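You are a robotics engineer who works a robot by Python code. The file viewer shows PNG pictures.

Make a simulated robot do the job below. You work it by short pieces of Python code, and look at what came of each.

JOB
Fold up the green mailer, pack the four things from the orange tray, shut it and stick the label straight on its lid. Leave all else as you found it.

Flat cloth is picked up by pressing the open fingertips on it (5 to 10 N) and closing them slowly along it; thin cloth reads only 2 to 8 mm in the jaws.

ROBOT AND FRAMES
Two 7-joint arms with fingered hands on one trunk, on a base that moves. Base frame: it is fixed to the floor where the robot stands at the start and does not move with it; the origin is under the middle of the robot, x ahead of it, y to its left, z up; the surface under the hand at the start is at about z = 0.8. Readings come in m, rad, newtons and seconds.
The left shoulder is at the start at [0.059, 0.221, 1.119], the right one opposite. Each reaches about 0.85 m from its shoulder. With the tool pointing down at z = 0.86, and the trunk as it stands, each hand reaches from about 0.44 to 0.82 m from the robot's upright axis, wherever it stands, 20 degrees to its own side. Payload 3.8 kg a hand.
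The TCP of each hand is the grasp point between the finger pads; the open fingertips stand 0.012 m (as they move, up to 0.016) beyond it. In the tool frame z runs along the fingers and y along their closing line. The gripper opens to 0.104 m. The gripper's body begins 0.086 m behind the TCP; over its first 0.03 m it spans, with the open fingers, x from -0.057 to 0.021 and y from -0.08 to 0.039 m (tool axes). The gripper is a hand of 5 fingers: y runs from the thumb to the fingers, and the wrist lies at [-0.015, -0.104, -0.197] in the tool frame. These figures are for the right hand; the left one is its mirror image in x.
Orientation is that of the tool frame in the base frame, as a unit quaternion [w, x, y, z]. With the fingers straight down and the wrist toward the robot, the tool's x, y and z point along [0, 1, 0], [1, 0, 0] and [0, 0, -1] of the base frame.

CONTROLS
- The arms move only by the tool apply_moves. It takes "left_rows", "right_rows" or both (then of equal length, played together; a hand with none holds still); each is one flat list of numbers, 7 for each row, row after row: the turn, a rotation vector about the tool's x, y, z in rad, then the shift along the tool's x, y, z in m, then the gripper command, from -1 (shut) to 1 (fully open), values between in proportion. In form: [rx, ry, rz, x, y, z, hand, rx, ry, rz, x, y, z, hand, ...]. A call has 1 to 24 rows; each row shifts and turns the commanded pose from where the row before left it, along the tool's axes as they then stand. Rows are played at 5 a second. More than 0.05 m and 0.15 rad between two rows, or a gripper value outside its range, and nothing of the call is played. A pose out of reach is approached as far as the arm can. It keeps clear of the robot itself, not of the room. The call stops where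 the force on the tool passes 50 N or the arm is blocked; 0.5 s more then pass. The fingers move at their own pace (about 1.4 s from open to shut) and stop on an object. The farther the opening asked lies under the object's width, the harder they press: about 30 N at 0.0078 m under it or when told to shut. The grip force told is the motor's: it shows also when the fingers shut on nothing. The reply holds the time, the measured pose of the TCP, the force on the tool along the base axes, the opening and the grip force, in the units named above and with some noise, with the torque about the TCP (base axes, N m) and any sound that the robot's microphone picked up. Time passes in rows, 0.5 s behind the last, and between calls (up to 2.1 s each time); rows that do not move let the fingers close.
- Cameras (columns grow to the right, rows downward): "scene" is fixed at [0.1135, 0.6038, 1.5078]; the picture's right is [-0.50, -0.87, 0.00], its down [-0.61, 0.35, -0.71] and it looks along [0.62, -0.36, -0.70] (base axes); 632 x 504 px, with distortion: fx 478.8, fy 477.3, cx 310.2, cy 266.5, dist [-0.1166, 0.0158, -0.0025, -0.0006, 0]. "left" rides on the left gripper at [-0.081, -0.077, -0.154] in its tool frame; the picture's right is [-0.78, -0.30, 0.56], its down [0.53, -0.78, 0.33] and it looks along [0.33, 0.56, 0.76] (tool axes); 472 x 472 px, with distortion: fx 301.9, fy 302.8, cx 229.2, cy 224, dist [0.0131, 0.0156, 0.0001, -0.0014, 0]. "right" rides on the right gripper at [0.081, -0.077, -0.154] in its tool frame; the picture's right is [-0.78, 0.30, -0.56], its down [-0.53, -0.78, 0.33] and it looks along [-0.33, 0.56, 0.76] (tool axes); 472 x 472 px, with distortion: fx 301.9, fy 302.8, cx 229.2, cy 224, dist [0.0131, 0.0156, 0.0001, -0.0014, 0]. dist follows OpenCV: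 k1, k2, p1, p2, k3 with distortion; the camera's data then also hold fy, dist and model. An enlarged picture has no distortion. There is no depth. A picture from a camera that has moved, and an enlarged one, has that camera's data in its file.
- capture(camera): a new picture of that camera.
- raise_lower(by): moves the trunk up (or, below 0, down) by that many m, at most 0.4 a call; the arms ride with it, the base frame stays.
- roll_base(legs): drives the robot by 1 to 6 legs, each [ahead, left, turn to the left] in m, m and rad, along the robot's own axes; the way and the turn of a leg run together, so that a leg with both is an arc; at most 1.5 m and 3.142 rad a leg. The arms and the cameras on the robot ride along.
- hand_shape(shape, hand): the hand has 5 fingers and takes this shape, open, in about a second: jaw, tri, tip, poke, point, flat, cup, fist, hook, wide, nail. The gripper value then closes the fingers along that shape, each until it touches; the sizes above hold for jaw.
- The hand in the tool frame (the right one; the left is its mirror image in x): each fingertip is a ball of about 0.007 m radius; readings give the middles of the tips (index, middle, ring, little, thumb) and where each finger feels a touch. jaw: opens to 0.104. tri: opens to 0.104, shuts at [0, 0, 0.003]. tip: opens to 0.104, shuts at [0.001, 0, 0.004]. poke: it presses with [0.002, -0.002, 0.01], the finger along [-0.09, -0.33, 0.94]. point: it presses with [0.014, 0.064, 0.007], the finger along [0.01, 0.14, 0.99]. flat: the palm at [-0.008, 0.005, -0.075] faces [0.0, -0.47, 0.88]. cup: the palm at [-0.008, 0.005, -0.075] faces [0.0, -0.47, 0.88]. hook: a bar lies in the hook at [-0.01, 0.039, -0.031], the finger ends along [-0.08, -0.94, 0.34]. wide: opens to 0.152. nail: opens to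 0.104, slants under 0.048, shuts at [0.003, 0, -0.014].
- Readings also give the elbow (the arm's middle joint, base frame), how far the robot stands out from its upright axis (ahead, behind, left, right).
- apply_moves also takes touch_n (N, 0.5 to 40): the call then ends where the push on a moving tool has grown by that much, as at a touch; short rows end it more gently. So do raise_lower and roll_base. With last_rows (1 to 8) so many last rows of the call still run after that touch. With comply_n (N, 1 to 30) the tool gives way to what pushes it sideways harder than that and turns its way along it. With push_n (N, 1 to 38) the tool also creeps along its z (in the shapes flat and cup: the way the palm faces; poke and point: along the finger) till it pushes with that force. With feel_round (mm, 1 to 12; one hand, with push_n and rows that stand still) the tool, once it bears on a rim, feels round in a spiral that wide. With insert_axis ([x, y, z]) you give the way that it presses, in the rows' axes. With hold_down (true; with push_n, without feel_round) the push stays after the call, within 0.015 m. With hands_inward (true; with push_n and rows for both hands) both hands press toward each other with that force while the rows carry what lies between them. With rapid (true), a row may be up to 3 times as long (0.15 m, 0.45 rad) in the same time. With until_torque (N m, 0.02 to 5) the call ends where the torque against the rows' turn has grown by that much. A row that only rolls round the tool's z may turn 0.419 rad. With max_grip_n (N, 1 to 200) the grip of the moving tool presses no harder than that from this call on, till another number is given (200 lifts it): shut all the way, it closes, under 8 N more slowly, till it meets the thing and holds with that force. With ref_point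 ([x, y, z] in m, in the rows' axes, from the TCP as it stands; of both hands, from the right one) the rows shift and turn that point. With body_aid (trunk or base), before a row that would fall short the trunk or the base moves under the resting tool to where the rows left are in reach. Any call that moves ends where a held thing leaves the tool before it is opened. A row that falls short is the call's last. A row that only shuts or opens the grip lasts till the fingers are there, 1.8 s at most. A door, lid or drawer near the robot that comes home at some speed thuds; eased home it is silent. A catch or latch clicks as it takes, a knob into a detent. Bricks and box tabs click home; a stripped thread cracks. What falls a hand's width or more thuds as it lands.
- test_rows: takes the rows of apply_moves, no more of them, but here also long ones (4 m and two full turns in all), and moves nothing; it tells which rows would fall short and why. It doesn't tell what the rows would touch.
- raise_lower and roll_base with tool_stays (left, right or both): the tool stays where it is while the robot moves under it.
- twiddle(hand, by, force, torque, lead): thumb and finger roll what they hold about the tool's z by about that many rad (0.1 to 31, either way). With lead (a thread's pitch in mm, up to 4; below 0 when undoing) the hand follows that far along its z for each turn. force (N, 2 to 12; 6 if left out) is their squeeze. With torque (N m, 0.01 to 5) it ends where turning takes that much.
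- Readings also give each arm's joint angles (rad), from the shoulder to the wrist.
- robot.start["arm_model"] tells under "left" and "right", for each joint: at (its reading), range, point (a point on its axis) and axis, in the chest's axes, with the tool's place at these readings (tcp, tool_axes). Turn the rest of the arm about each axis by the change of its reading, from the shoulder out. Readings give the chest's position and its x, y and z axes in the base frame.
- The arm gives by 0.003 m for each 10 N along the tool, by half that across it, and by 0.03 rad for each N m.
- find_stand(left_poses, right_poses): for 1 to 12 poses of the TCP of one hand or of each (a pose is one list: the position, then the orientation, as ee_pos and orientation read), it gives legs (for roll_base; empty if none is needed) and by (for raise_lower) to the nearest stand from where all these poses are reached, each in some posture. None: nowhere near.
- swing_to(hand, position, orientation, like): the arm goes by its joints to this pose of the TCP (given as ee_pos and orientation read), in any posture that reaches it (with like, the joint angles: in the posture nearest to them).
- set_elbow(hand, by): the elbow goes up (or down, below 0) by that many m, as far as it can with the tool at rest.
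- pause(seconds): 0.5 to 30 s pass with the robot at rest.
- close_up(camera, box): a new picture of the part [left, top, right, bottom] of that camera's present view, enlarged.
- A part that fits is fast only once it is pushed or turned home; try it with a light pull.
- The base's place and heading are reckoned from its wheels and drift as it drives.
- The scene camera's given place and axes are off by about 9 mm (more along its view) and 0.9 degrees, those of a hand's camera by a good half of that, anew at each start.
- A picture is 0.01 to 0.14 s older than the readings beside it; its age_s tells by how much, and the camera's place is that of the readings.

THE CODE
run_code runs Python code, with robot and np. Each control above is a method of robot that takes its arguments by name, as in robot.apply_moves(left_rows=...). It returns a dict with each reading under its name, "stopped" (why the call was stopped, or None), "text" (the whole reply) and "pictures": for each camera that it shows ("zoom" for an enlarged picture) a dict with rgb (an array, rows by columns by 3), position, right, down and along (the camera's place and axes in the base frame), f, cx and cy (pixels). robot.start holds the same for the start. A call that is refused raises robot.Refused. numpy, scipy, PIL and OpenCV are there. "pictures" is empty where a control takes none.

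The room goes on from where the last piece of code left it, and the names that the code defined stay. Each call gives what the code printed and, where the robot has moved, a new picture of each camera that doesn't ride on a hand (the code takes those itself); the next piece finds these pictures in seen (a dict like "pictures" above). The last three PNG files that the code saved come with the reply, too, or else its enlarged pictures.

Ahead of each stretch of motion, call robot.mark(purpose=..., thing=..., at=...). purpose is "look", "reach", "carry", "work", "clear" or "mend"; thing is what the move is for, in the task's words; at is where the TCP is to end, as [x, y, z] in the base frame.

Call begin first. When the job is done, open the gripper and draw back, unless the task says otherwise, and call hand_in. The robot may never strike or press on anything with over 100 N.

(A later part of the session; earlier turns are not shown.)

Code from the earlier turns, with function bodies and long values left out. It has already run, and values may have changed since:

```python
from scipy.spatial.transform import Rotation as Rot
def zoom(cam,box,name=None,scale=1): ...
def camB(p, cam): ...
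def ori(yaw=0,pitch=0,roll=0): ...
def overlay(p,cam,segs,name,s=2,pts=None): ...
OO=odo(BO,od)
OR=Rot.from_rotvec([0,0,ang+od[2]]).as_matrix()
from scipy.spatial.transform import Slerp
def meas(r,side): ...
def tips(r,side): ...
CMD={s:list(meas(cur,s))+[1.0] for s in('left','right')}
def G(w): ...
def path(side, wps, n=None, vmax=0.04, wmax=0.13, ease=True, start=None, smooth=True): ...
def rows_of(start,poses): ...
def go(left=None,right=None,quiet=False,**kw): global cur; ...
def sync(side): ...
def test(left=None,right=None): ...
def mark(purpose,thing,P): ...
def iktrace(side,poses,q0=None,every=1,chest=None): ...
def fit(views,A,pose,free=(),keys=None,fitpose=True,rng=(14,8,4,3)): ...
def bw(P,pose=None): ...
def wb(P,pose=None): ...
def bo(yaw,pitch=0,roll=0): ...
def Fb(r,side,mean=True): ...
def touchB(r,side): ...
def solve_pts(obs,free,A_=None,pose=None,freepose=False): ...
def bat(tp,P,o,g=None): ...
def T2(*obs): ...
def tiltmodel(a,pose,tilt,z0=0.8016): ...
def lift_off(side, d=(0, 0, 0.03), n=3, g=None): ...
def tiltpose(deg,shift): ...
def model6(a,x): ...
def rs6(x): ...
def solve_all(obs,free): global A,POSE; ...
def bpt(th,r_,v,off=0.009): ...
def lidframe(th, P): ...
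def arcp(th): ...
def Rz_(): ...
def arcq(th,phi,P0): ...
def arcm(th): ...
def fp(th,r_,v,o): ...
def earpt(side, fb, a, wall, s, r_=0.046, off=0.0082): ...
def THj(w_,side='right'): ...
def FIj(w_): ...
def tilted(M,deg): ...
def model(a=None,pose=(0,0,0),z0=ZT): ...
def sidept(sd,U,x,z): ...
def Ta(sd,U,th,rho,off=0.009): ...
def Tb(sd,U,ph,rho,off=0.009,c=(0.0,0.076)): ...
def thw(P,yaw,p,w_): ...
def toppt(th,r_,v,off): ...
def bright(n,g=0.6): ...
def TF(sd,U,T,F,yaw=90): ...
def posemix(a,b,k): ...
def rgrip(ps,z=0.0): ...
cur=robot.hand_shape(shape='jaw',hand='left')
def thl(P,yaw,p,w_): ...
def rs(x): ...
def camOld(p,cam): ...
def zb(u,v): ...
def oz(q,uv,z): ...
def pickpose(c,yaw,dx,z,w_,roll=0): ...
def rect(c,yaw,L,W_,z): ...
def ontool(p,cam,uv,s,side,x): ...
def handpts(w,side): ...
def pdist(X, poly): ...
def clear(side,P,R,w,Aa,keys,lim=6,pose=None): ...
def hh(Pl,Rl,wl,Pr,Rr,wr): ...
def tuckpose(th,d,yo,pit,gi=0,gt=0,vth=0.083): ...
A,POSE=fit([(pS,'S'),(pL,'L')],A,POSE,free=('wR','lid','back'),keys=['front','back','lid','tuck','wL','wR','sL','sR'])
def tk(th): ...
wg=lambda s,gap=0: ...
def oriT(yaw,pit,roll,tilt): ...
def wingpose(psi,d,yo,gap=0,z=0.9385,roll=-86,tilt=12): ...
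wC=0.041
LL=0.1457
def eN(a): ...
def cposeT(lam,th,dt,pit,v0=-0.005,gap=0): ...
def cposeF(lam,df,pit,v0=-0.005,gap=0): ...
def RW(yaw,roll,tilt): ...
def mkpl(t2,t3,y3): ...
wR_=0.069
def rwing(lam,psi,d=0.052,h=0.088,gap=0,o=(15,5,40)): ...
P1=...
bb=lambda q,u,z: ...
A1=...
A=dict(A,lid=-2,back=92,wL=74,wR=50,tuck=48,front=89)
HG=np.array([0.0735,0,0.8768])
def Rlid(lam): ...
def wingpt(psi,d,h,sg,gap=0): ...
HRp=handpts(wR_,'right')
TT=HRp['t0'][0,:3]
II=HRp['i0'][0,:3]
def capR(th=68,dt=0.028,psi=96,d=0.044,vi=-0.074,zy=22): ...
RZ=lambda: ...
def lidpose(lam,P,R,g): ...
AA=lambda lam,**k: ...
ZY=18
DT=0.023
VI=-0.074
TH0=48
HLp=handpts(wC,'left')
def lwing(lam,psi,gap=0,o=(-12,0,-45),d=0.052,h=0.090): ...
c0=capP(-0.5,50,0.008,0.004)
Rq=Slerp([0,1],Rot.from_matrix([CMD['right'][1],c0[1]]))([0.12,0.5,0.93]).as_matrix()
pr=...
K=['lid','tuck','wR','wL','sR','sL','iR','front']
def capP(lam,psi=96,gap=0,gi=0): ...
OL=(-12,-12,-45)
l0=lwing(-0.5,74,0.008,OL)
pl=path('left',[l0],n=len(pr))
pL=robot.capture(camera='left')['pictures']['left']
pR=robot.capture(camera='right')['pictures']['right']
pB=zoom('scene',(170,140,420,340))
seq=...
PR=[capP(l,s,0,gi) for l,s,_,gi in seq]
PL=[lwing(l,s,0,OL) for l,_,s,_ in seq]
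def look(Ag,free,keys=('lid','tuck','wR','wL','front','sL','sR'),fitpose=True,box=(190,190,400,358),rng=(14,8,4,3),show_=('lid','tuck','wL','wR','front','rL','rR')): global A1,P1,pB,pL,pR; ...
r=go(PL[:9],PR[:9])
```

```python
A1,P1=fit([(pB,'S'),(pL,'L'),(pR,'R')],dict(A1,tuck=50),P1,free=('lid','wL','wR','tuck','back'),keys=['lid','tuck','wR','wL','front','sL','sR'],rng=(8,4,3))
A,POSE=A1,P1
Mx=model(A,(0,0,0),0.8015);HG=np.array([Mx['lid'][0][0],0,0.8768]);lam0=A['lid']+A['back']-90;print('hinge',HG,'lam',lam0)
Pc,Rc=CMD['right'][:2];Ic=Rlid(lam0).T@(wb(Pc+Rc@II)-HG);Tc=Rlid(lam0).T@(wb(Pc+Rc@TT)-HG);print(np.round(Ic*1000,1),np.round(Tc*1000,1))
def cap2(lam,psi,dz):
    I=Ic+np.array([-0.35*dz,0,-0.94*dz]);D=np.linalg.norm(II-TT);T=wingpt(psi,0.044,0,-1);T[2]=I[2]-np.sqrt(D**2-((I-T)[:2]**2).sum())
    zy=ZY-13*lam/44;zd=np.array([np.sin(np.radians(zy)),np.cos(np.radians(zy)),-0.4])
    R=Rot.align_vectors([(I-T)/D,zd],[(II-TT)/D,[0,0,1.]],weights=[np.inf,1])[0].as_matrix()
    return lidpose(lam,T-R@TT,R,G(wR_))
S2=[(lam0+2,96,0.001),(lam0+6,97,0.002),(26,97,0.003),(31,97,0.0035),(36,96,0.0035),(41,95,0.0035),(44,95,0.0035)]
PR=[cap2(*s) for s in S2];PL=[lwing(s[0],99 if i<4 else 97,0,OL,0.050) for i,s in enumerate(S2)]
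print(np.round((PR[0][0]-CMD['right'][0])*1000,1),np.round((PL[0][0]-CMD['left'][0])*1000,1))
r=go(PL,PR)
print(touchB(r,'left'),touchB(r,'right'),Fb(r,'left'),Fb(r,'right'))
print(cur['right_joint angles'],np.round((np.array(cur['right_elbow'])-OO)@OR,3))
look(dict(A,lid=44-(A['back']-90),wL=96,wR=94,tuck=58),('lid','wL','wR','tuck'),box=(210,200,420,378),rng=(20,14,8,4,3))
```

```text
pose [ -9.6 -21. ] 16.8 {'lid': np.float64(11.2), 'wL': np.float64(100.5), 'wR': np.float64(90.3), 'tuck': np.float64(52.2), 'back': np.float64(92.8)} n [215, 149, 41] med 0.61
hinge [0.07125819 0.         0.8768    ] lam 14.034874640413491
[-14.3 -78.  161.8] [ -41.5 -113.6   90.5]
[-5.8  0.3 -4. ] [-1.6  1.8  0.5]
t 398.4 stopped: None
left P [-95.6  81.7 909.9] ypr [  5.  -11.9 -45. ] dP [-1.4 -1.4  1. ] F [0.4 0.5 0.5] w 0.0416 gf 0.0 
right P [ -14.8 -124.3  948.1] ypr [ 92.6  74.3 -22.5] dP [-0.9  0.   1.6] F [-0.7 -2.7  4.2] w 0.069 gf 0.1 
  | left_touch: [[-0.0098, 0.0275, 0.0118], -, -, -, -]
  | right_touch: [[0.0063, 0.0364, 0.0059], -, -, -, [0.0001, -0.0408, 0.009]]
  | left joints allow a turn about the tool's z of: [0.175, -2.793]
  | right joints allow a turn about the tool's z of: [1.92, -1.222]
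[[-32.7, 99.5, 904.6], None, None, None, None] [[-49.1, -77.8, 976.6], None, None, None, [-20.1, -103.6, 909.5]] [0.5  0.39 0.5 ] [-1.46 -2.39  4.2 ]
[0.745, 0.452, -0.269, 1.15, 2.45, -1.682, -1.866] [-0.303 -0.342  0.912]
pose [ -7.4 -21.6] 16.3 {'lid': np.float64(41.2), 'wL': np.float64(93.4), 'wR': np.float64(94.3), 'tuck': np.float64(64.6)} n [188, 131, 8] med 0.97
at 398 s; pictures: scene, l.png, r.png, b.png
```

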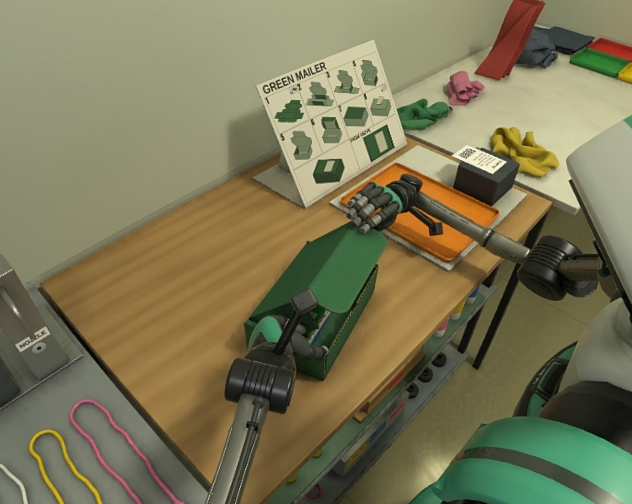

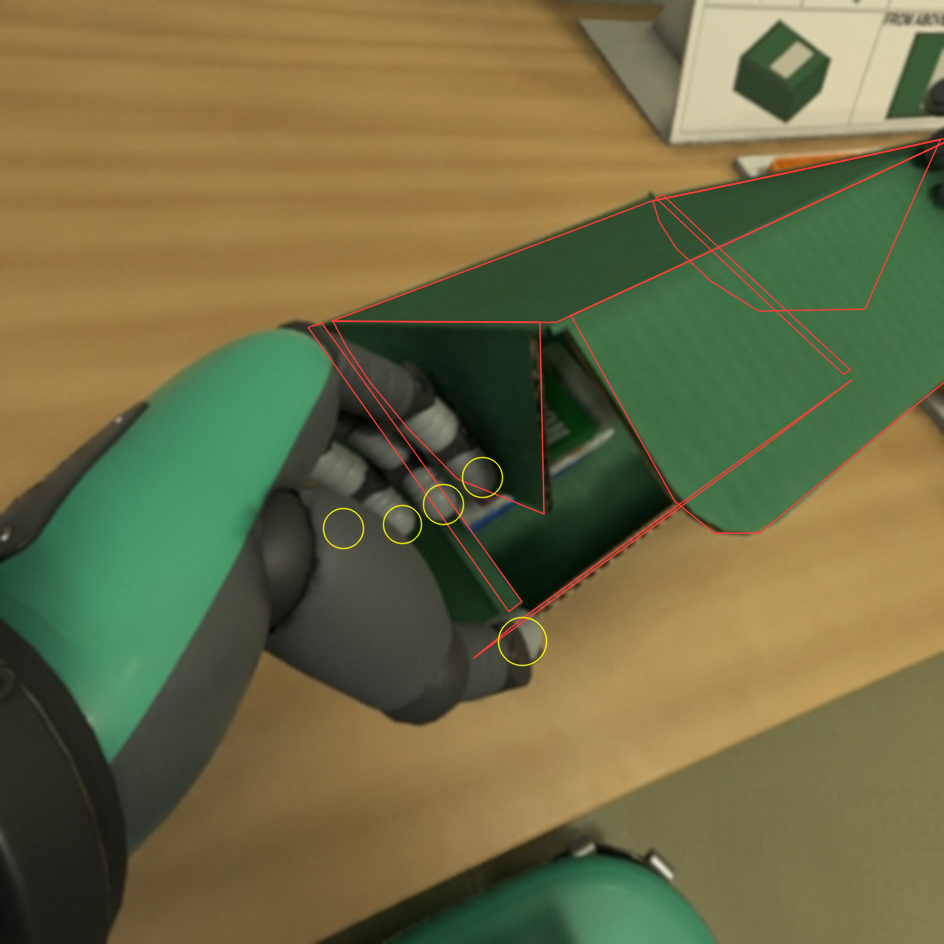

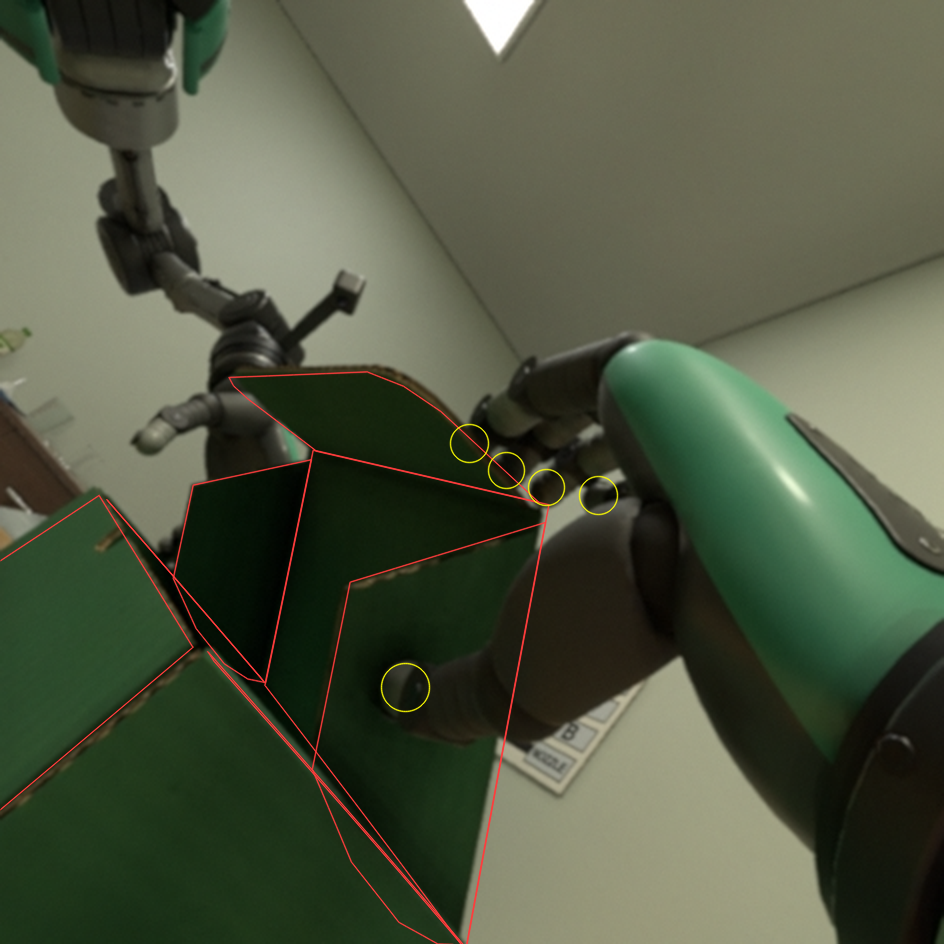

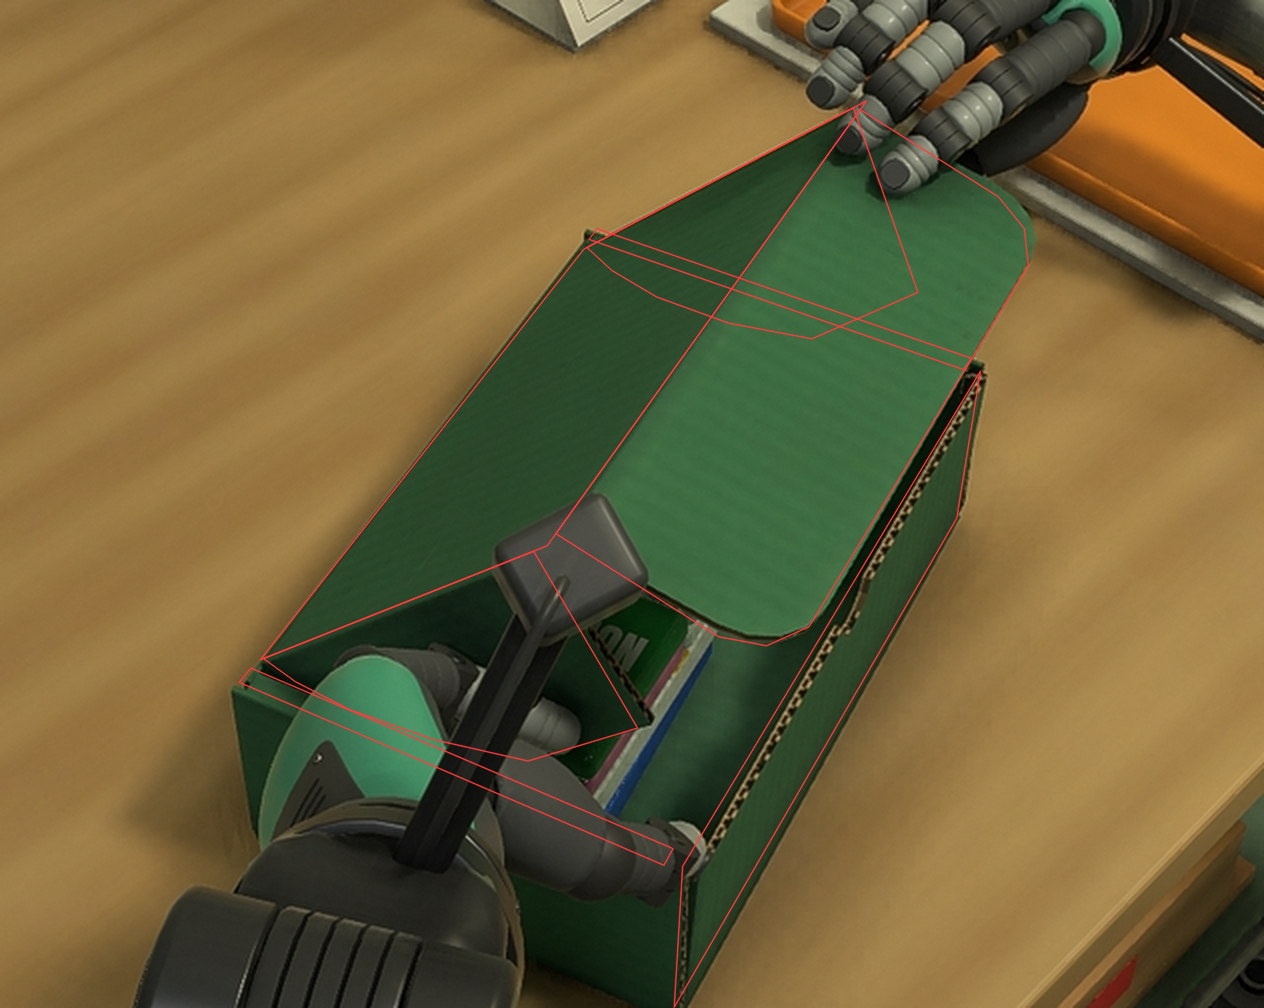

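```python
A1,P1=fit([(pB,'S'),(pL,'L'),(pR,'R')],dict(A1,tuck=63),P1,free=('lid','back','tuck','front'),keys=['lid','tuck','wR','wL','front','sL','sR'],rng=(8,4,3))
A,POSE=A1,P1
Mx=model(A,(0,0,0),0.8015);HG=np.array([Mx['lid'][0][0],0,0.8768]);lam0=A['lid']+A['back']-90;print('hinge',HG,'lam',lam0,'crease',Mx['lid'][1],'front',Mx['front'])
th0=A['tuck']
pre=cposeT(lam0,th0,0.049,lam0-16,gap=0.006)
Rq=Slerp([0,1],Rot.from_matrix([CMD['left'][1],pre[1]]))([0.1,0.55,0.95]).as_matrix()
pl=path('left',[(bw([-0.056,0.137,0.94]),Rq[0],None),(bw([-0.054,0.122,1.0]),Rq[1],None),(pre[0]+(RZ()@[0,0.05,0.018]),Rq[2],None),pre],vmax=0.035)
K=['lid','tuck','wR','wL','sR','sL','front']
Pr,Rr=meas(cur,'right')
for a_ in pl: print(np.round(wb(a_[0])*1000),clear('left',a_[0],a_[1],wC,A,K,9)[:2],hh(a_[0],a_[1],wC,Pr,Rr,wR_)[0])
def AB(lam,**k): return dict(A,lid=lam-(A['back']-90),**k)
W1=[(lam0,t,0.049-0.0055*(t-th0)/(110-th0),lam0-16) for t in (th0,73,84,95,104,110)]+[(l,110,0.0435,l-16) for l in (50,56,62,66)]
PW=[cposeT(*w) for w in W1]
for w,a_ in zip(W1,PW):
    Aa=AB(w[0],tuck=w[1]);print(np.round(w,3),clear('left',a_[0],a_[1],wC,Aa,K,6),'tip',np.round(model(Aa,(0,0,0),0.8015)['tuck'][3]*1000,1)[[0,2]])
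iktrace('left',pl+PW,every=4);test(pl+PW)
```

```text
pose [-10.1 -19.6] 16.95 {'lid': np.float64(43.7), 'back': np.float64(90.9), 'tuck': np.float64(65.5), 'front': np.float64(89.8)} n [192, 105, 12] med 0.43
hinge [0.07380484 0.         0.8768    ] lam 44.56607891534591 crease [-0.02843742 -0.1054      0.98059326] front [[-0.075      -0.1133      0.8015    ]
 [-0.07523151 -0.1133      0.87609964]
 [-0.07523151  0.1133      0.87609964]
 [-0.075       0.1133      0.8015    ]
 [-0.075      -0.1133      0.8015    ]]
[-53. 130. 922.] [(2.9, 'i0.0', 'wL'), (7.2, 'i1.0', 'wL')] 0.19
[-56. 137. 943.] [] 0.192
[-56. 136. 963.] [] 0.189
[-55. 132. 980.] [(6.4, 'i0.0', 'lid'), (7.7, 'i0.0', 'wL')] 0.186
[-55. 128. 992.] [] 0.183
[ -54.  122. 1000.] [] 0.179
[ -54.  109. 1005.] [] 0.169
[ -55.   87. 1009.] [] 0.149
[ -56.   61. 1011.] [] 0.126
[ -56.   34. 1010.] [] 0.101
[ -56.    9. 1000.] [] 0.074
[-56.  -5. 994.] [(6.0, 't0.0', 'tuck')] 0.059
[4.4566e+01 6.5453e+01 4.9000e-02 2.8566e+01] [(0.0, 't0.0', 'tuck')] tip [-94.2 956.6]
[4.4566e+01 7.3000e+01 4.8000e-02 2.8566e+01] [(0.0, 't0.0', 'tuck'), (3.2, 'i0.0', 'lid'), (3.2, 'i0.0', 'tuck'), (3.2, 'm0.0', 'lid'), (3.2, 'm0.0', 'tuck')] tip [-90.5 948.2]
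[4.4566e+01 8.4000e+01 4.7000e-02 2.8566e+01] [(-0.5, 'i0.0', 'lid'), (-0.5, 'm0.0', 'lid'), (-0.0, 'i0.0', 'tuck'), (-0.0, 'm0.0', 'tuck'), (0.0, 't0.0', 'tuck'), (1.6, 'r0.0', 'lid'), (1.6, 'r0.0', 'tuck')] tip [-83.2 937. ]
[4.4566e+01 9.5000e+01 4.5000e-02 2.8566e+01] [(-0.9, 'i0.0', 'lid'), (-0.9, 'm0.0', 'lid'), (0.0, 't0.0', 'tuck'), (1.1, 'r0.0', 'lid'), (4.1, 'r0.0', 'tuck'), (4.7, 'i0.2', 'tuck'), (5.5, 'm0.0', 'tuck')] tip [-73.8 927.3]
[4.4566e+01 1.0400e+02 4.4000e-02 2.8566e+01] [(-0.0, 'i0.0', 'lid'), (-0.0, 'm0.0', 'lid'), (0.0, 't0.0', 'tuck'), (2.0, 'r0.0', 'lid')] tip [-64.9 920.9]
[4.4566e+01 1.1000e+02 4.4000e-02 2.8566e+01] [(0.0, 't0.0', 'tuck'), (1.1, 'i0.0', 'lid'), (1.1, 'm0.0', 'lid'), (3.2, 'r0.0', 'lid')] tip [-58.5 917.4]
[5.0e+01 1.1e+02 4.4e-02 3.4e+01] [(0.0, 't0.0', 'tuck'), (1.1, 'i0.0', 'lid'), (1.1, 'm0.0', 'lid'), (3.2, 'r0.0', 'lid')] tip [-61.7 904.7]
[5.6e+01 1.1e+02 4.4e-02 4.0e+01] [(0.0, 't0.0', 'tuck'), (1.1, 'i0.0', 'lid'), (1.1, 'm0.0', 'lid'), (3.2, 'r0.0', 'lid')] tip [-63.9 890.3]
[6.2e+01 1.1e+02 4.4e-02 4.6e+01] [(0.0, 't0.0', 'tuck'), (1.1, 'i0.0', 'lid'), (1.1, 'm0.0', 'lid'), (3.2, 'r0.0', 'lid')] tip [-64.6 875.9]
[6.6e+01 1.1e+02 4.4e-02 5.0e+01] [(0.0, 't0.0', 'tuck'), (1.1, 'i0.0', 'lid'), (1.1, 'm0.0', 'lid'), (3.2, 'r0.0', 'lid')] tip [-64.2 866.2]
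0 [-0.099  0.089  0.922] [  5. -10. -43.] e0.000 [ 1.29  1.33 -1.27  2.34  1.23 -0.69  1.34] elb [-0.38  0.5   1.08] wr [-0.18  0.24  1.07] d0.300
4 [-0.1    0.086  0.992] [  6.   7. -24.] e0.016 [ 1.53  1.12 -1.22  2.49  0.9  -1.34  1.69] elb [-0.32  0.47  1.1 ] wr [-0.23  0.16  1.16] d0.256
8 [-0.081  0.022  1.011] [14. 24. -5.] e0.000 [ 2.31  0.41 -1.89  2.31  0.97 -1.68  2.17] elb [-0.23  0.31  1.26] wr [-0.26  0.01  1.15] d0.308
12 [-0.06  -0.04   0.988] [17. 29.  0.] e0.000 [ 2.32  0.05 -1.97  2.03  1.03 -1.71  2.25] elb [-0.22  0.21  1.27] wr [-0.24 -0.08  1.11] d0.380
16 [-0.042 -0.035  0.964] [17. 29.  0.] e0.000 [ 2.22  0.07 -2.    1.99  0.92 -1.71  2.23] elb [-0.21  0.22  1.24] wr [-0.22 -0.07  1.09] d0.388
20 [-0.058 -0.04   0.926] [17. 46.  0.] e0.000 [ 2.12 -0.17 -2.18  1.97  0.73 -1.96  2.47] elb [-0.2   0.15  1.21] wr [-0.27 -0.09  0.99] d0.393
21 [-0.061 -0.04   0.917] [17. 50.  0.] e0.003 [ 2.11 -0.25 -2.24  1.94  0.74 -1.99  2.55] elb [-0.21  0.13  1.2 ] wr [-0.27 -0.09  0.96] d0.400
every row is in reach
left fingertips at the last pose, as now bent (base frame): [[0.58, 0.294, 0.935], [0.57, 0.308, 0.935], [0.559, 0.321, 0.938], [0.544, 0.329, 0.947], [0.546, 0.279, 0.893]]
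at 398 s; pictures: scene
```

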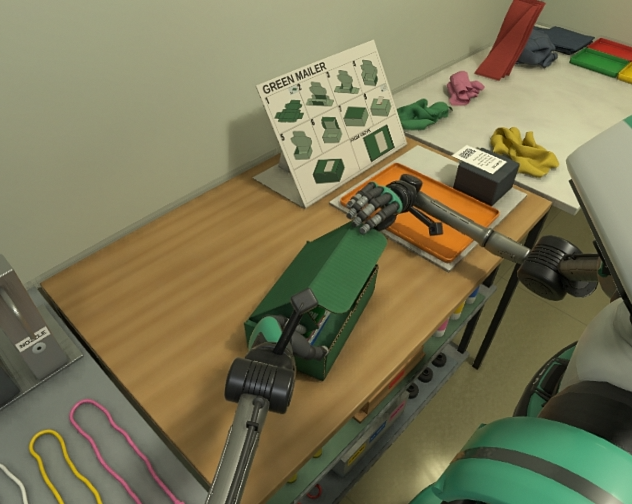

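```python
BET=-25
def Rcl(pit): return ori(0,pit)@Rot.from_euler('y',BET,degrees=True).as_matrix()
def cposeT(lam,th,dt,pit,v0=0.005,gap=0):
    el,nl=eN(lam);et,nt=eN(lam+th);T=HG+LL*el+dt*et+(0.0088+gap)*nt;T[1]=v0
    R=Rcl(pit);return [bw(T-R@HLp['t0'][0,:3]),RZ()@R,G(wC)]
def cposeF(lam,df,pit,v0=0.005,gap=0):
    el,nl=eN(lam);F=HG+(LL-df)*el+(0.0085+gap)*nl;R=Rcl(pit);P=F-R@HLp['m0'][0,:3];P[1]=v0-(R@HLp['t0'][0,:3])[1]
    return [bw(P),RZ()@R,G(wC)]
pre=cposeT(lam0,th0,0.049,lam0-16,gap=0.006)
Rq=Slerp([0,1],Rot.from_matrix([CMD['left'][1],pre[1]]))([0.05,0.3,0.85]).as_matrix()
pl=path('left',[(bw([-0.056,0.139,0.94]),Rq[0],None),(bw([-0.054,0.126,1.0]),Rq[1],None),(pre[0]+(RZ()@[0,0.05,0.02]),Rq[2],None),pre],vmax=0.035)
for a_ in pl: print(np.round(wb(a_[0])*1000),clear('left',a_[0],a_[1],wC,A,K,9)[:2],hh(a_[0],a_[1],wC,Pr,Rr,wR_)[0])
PW=[cposeT(*w) for w in W1]
for w,a_ in zip(W1,PW):
    Aa=AB(w[0],tuck=w[1]);print(np.round(w[:2]),[c for c in clear('left',a_[0],a_[1],wC,Aa,K,6)],np.round([Rlid(w[0]).T@(wb(a_[0]+a_[1]@HLp[k][0,:3])-HG)*1000 for k in('i0','m0','r0')])[:,2])
iktrace('left',pl+PW,every=4);test(pl+PW)
```

```text
[-53. 131. 920.] [(4.1, 'i0.0', 'wL'), (8.5, 'i1.0', 'wL')] 0.191
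[-56. 139. 944.] [] 0.193
[-55. 133. 982.] [(5.2, 'i0.0', 'lid'), (7.5, 'i0.0', 'wL')] 0.185
[ -54.  123. 1002.] [] 0.178
[ -54.  110. 1007.] [] 0.167
[ -55.   91. 1011.] [] 0.151
[ -55.   69. 1013.] [] 0.132
[ -56.   45. 1012.] [] 0.11
[ -56.   20. 1000.] [] 0.084
[-56.   6. 994.] [(6.0, 't0.0', 'tuck'), (8.2, 'r0.0', 'lid')] 0.07
[45. 65.] [(0.0, 't0.0', 'tuck'), (3.5, 'r0.0', 'lid'), (3.5, 'r0.0', 'tuck'), (5.0, 'm0.0', 'lid'), (5.0, 'm0.0', 'tuck')] [160. 153. 150.]
[45. 73.] [(0.0, 't0.0', 'tuck'), (0.4, 'r0.0', 'lid'), (0.5, 'm0.0', 'lid'), (0.5, 'm0.0', 'tuck'), (0.6, 'r0.0', 'tuck'), (3.6, 'l0.0', 'lid'), (3.6, 'l0.0', 'tuck'), (5.2, 'i0.0', 'lid'), (5.2, 'i0.0', 'tuck')] [154. 147. 144.]
[45. 84.] [(-1.8, 'm0.0', 'lid'), (-1.7, 'r0.0', 'lid'), (0.0, 't0.0', 'tuck'), (0.2, 'i0.0', 'lid'), (0.2, 'i0.0', 'tuck'), (0.4, 'l0.0', 'lid'), (1.3, 'l0.0', 'tuck'), (1.5, 'm0.0', 'tuck'), (4.2, 'r0.0', 'tuck')] [145. 138. 135.]
[45. 95.] [(-2.2, 'm0.0', 'lid'), (-2.2, 'r0.0', 'lid'), (-0.2, 'i0.0', 'lid'), (-0.0, 'l0.0', 'lid'), (0.0, 't0.0', 'tuck'), (3.8, 'i0.1', 'tuck')] [136. 129. 126.]
[ 45. 104.] [(-1.3, 'm0.0', 'lid'), (-1.3, 'r0.0', 'lid'), (0.0, 't0.0', 'tuck'), (0.7, 'i0.0', 'lid'), (0.9, 'l0.0', 'lid')] [129. 123. 119.]
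[ 45. 110.] [(-0.2, 'm0.0', 'lid'), (-0.1, 'r0.0', 'lid'), (0.0, 't0.0', 'tuck'), (1.9, 'i0.0', 'lid'), (2.0, 'l0.0', 'lid')] [125. 118. 115.]
[ 50 110] [(-0.2, 'm0.0', 'lid'), (-0.1, 'r0.0', 'lid'), (0.0, 't0.0', 'tuck'), (1.9, 'i0.0', 'lid'), (2.1, 'l0.0', 'lid')] [125. 118. 115.]
[ 56 110] [(-0.2, 'm0.0', 'lid'), (-0.1, 'r0.0', 'lid'), (0.0, 't0.0', 'tuck'), (1.9, 'i0.0', 'lid'), (2.1, 'l0.0', 'lid')] [125. 118. 115.]
[ 62 110] [(-0.2, 'm0.0', 'lid'), (-0.1, 'r0.0', 'lid'), (0.0, 't0.0', 'tuck'), (1.9, 'i0.0', 'lid'), (2.1, 'l0.0', 'lid')] [125. 118. 115.]
[ 66 110] [(-0.2, 'm0.0', 'lid'), (-0.1, 'r0.0', 'lid'), (0.0, 't0.0', 'tuck'), (1.9, 'i0.0', 'lid'), (2.1, 'l0.0', 'lid')] [125. 118. 115.]
0 [-0.099  0.091  0.92 ] [  5. -11. -45.] e0.000 [ 1.28  1.34 -1.28  2.32  1.27 -0.65  1.29] elb [-0.39  0.5   1.08] wr [-0.18  0.25  1.06] d0.303
4 [-0.094  0.069  1.007] [  2.  10. -34.] e0.029 [ 1.37  1.17 -1.09  2.49  0.83 -1.15  1.72] elb [-0.34  0.48  1.08] wr [-0.22  0.18  1.15] d0.256
8 [-0.069 -0.017  1.   ] [  4.  30. -23.] e0.000 [ 1.68  0.57 -1.57  2.38  0.32 -1.71  2.03] elb [-0.21  0.36  1.1 ] wr [-0.26  0.03  1.11] d0.286
12 [-0.057 -0.027  0.974] [  4.  31. -22.] e0.000 [ 1.43  0.51 -1.47  2.31  0.09 -1.73  1.89] elb [-0.22  0.34  1.04] wr [-0.25  0.01  1.08] d0.306
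16 [-0.049 -0.025  0.951] [  2.  37. -21.] e0.000 [ 0.56  0.26 -0.95  2.28 -0.55 -1.46  1.22] elb [-0.35  0.27  0.86] wr [-0.25  0.01  1.04] d0.314
19 [-0.064 -0.03   0.917] [ -3.  53. -16.] e0.000 [ 0.25  0.26 -0.97  2.2  -1.08 -1.09  1.34] elb [-0.43  0.27  0.83] wr [-0.28  0.01  0.95] d0.335
left hand would fall short: row 5, 6, 7 (row 5: joint 4 at its end (1 is at the shoulder); short by 0.007 m and 0.07 rad; another posture of the arm reaches the last pose; with body_aid the robot looks for a place from which the rows are in reach)
left fingertips at the last pose, as now bent (base frame): [[0.572, 0.301, 0.936], [0.568, 0.317, 0.932], [0.562, 0.333, 0.93], [0.549, 0.348, 0.935], [0.541, 0.287, 0.893]]
at 398 s; pictures: scene
```

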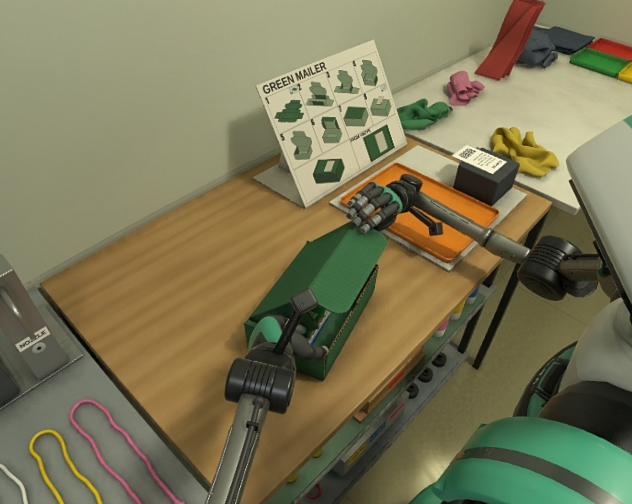

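```python
BET=-20
pre=cposeT(lam0,th0,0.0478,lam0-16,gap=0.006)
Ra=ori(-10,-10,-42);Rb=ori(-8,-4,-33);Rc_=ori(-8,16,-22)
pl=path('left',[(bw([-0.054,0.139,0.94]),RZ()@Ra,None),(bw([-0.044,0.128,1.003]),RZ()@Rb,None),(bw([-0.042,0.05,1.017]),RZ()@Rc_,None),pre],vmax=0.035)
print([(clear('left',a_[0],a_[1],wC,A,K,5)[:1]) for a_ in pl])
W1=[(lam0,t,0.0478-0.0046*(t-th0)/(110-th0),lam0-16) for t in (th0,73,84,95,104,110)]+[(l,110,0.0432,l-16) for l in (50,56,62,66)]
PW=[cposeT(*w) for w in W1]
iktrace('left',pl+PW,every=4)
t_=robot.test_rows(left_rows=rows_of(CMD['left'],pl+PW))['text'];print(t_)
if t_.startswith('every'):
    Pc,Rc=CMD['right'][:2];I=Pc+Rc@II
    Rn=Rot.from_rotvec(RZ()@np.array([-1,0,0.])*0.035).as_matrix()@Rc
    pr=path('right',[(I-Rn@II,Rn,None)],n=3,ease=False);print('thumb shift',np.round(RZ().T@(pr[-1][0]+Rn@TT-Pc-Rc@TT)*1000,1))
    mark('reach','tuck flap and lid of the mailer',pre[0])
    r=go(pl,pr)
    print(touchB(r,'left'),touchB(r,'right'),Fb(r,'left'),Fb(r,'right'));print(cur['left_joint angles'])
    look(dict(A,wL=88,wR=90),('lid','back','tuck'),box=(210,200,420,378))
```

```text
[[(4.4, 'i0.0', 'wL')], [], [], [], [], [], [], [], [], []]
0 [-0.099  0.091  0.92 ] [  6. -11. -44.] e0.000 [ 1.28  1.33 -1.28  2.33  1.25 -0.67  1.33] elb [-0.38  0.5   1.08] wr [-0.18  0.24  1.06] d0.302
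4 [-0.079  0.072  1.011] [  8.   3. -29.] e0.000 [ 1.57  1.07 -1.2   2.42  0.99 -1.29  1.7 ] elb [-0.31  0.47  1.1 ] wr [-0.21  0.16  1.17] d0.276
8 [-0.064 -0.021  1.001] [  7.  27. -18.] e0.000 [ 1.95  0.48 -1.73  2.31  0.55 -1.69  2.17] elb [-0.21  0.33  1.17] wr [-0.25  0.01  1.12] d0.306
12 [-0.056 -0.027  0.975] [  7.  30. -17.] e0.000 [ 1.8   0.44 -1.73  2.27  0.37 -1.75  2.12] elb [-0.2   0.32  1.13] wr [-0.25 -0.    1.08] d0.317
16 [-0.049 -0.025  0.951] [  5.  36. -16.] e0.000 [ 1.22  0.45 -1.43  2.25 -0.17 -1.77  1.7 ] elb [-0.23  0.32  0.98] wr [-0.25 -0.    1.04] d0.324
19 [-0.064 -0.03   0.917] [  1.  52. -13.] e0.000 [ 0.28  0.21 -1.    2.17 -1.11 -1.19  1.27] elb [-0.43  0.26  0.83] wr [-0.28 -0.01  0.95] d0.343
every row is in reach
left fingertips at the last pose, as now bent (base frame): [[0.572, 0.302, 0.936], [0.567, 0.317, 0.933], [0.56, 0.333, 0.931], [0.546, 0.346, 0.938], [0.54, 0.287, 0.893]]
thumb shift [ 0.  -2.5  1.2]
t 401.1 stopped: None
left P [-65.5 -30.  993.4] ypr [  7.5  30.  -17.3] dP [-1.3 -0.2 -0.7] F [-0.7  0.2  0.9] w 0.0418 gf 0.1 
right P [ -12.1 -124.6  948.7] ypr [ 93.6  71.8 -22.6] dP [1.5 0.8 1.5] F [-1.5 -0.3  1.3] w 0.0676 gf 0.1 
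  | left_touch: [-, -, -, -, [0.0047, -0.0299, 0.0108]]
  | right_touch: [[0.0056, 0.0355, 0.0066], -, -, -, [0.0019, -0.0396, 0.0086]]
  | left joints allow a turn about the tool's z of: [1.92, -0.873]
  | right joints allow a turn about the tool's z of: [1.92, -1.222]
[None, None, None, None, [-76.6, 6.8, 968.8]] [[-45.3, -79.0, 975.8], None, None, None, [-20.1, -107.1, 910.8]] [-0.58  0.39  0.9 ] [-1.55  0.19  1.3 ]
[1.717, 0.426, -1.599, 2.288, 0.356, -1.84, 2.023]
pose [-10.1 -19.4] 16.99 {'lid': np.float64(42.1), 'back': np.float64(91.1), 'tuck': np.float64(66.9)} n [101, 79, 16] med 0.1
at 401 s; pictures: scene, l.png, r.png, b.png
```

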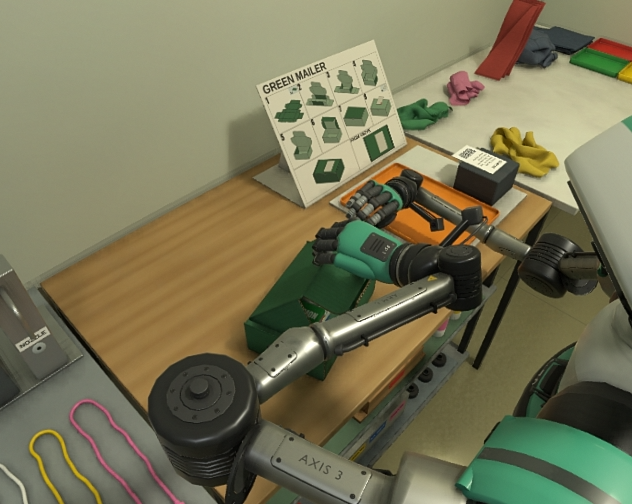

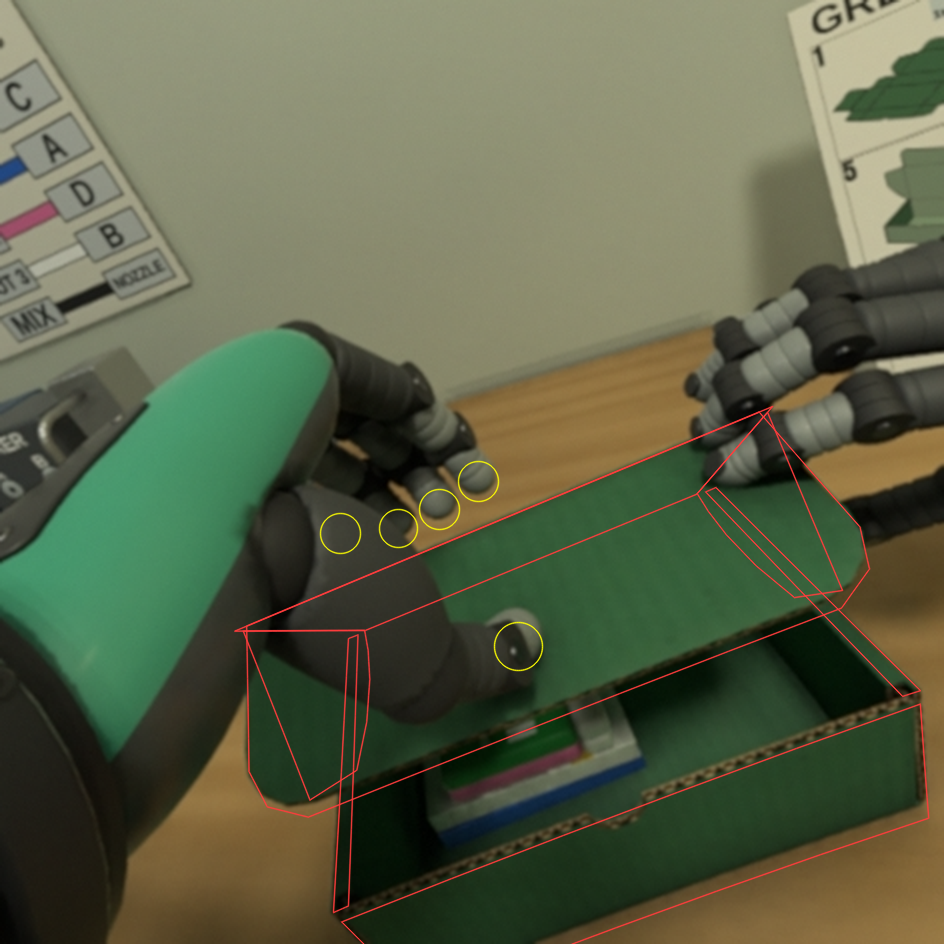

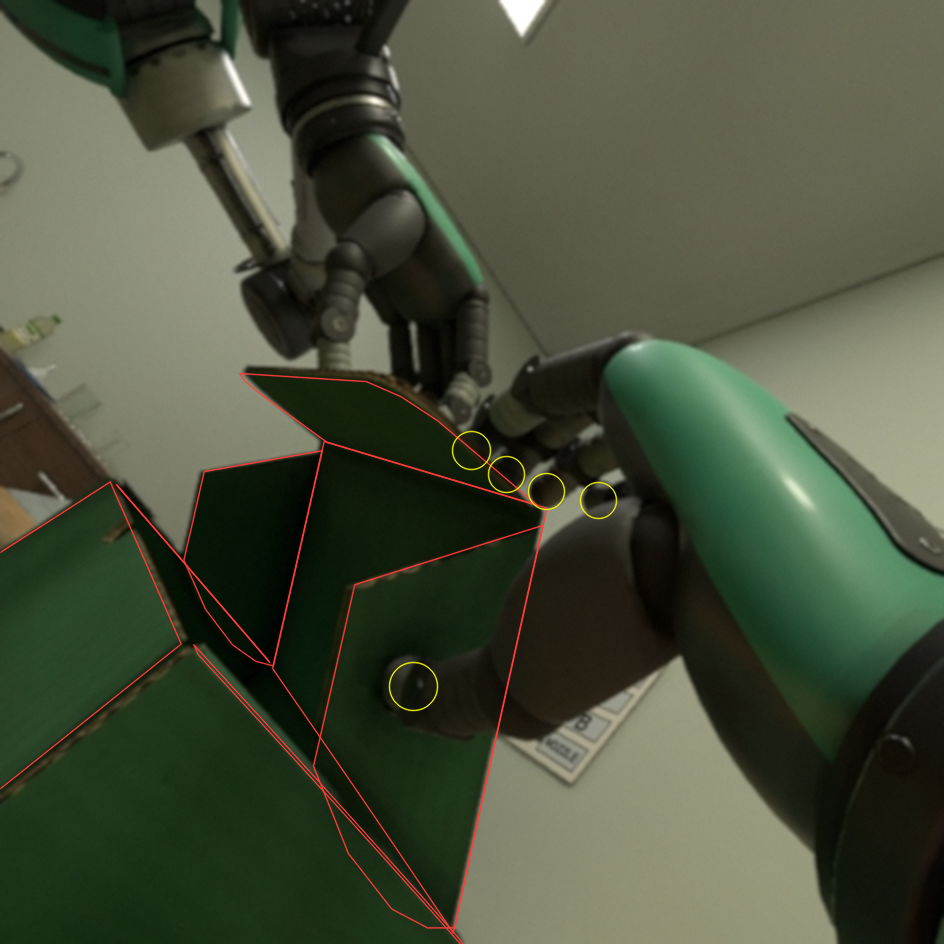

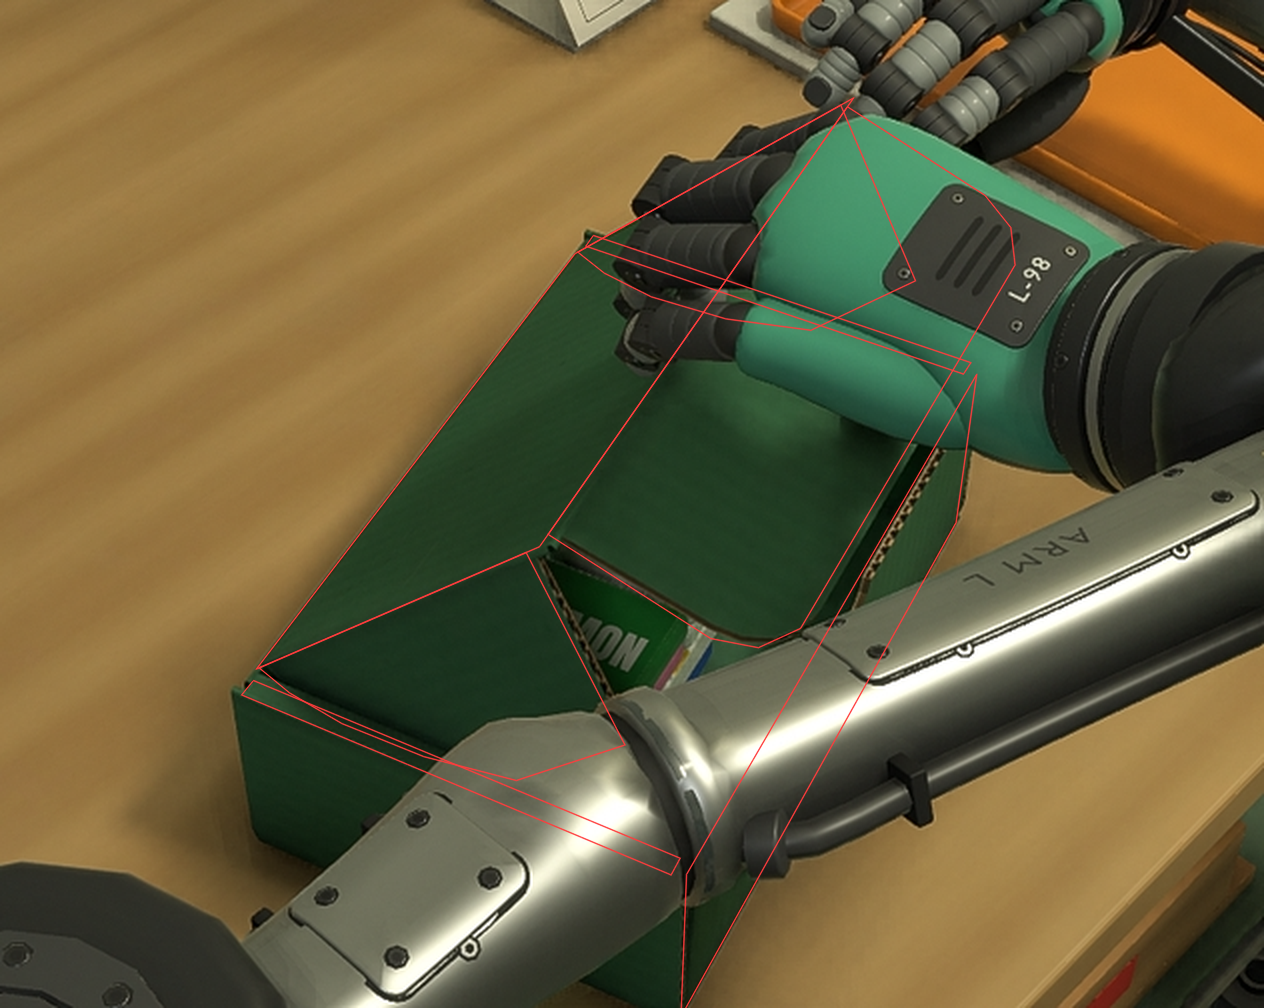

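```python
q=camB(pB,'S');print([bb(q,u,0.877) for u in [(233,690),(586,234)]],[bb(q,u,0.8005) for u in [(255,838),(960,520)]])
lam0=43.8
W1=[(lam0,t,d,lam0-15.5) for t,d in ((67,0.0503),(76,0.0488),(86,0.047),(96,0.0452),(104,0.044),(109,0.0434))]
PW=[cposeT(*w) for w in W1]
mark('work','tuck flap and lid of the mailer',cposeF(90,0.025,8)[0])
r=go(left=PW)
print(touchB(r,'left'),touchB(r,'right'),Fb(r,'left'),Fb(r,'right'));print(cur['left_joint angles'],cur['left_fingertips'])
look(dict(A,wL=88,wR=90,tuck=107),('lid','tuck'),box=(210,200,420,378),fitpose=False)
```

```text
[array([ 75.2, 115.9, 877. ]), array([  74.7, -115.9,  877. ])] [array([ 76. , 115.7, 800.5]), array([ -75.6, -115.7,  800.5])]
t 402.8 stopped: None
left P [-41.7 -23.6 963. ] ypr [  7.7  29.6 -17.2] dP [-0.3 -0.7 -0.2] F [-2.7  0.1  1.6] w 0.0418 gf 0.1 
  | left_touch: [-, [0.0115, 0.0214, 0.0049], -, -, [0.0056, -0.031, 0.0107]]
  | right_touch: [-, -, -, -, [0.0019, -0.0393, 0.0088]]
  | left joints allow a turn about the tool's z of: [4.538, -1.047]
[None, [-8.5, 14.7, 965.6], None, None, [-53.1, 7.0, 937.8]] [None, None, None, None, [-21.9, -107.3, 910.8]] [-2.55  0.86  1.6 ] [ 0.78 -1.    0.3 ]
[1.677, 0.464, -1.667, 2.229, 0.284, -1.733, 2.033] [[-0.0063, 0.0268, 0.0037], [0.0109, 0.0282, 0.0045], [0.028, 0.0275, 0.0015], [0.0427, 0.0304, -0.0124], [0.0, -0.0295, 0.0029]]
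pose [-10.1 -19.6] 16.95 {'lid': np.float64(42.8), 'tuck': np.float64(107.2)} n [40, 47, 8] med 1.0
at 403 s; pictures: scene, l.png, r.png, b.png
```

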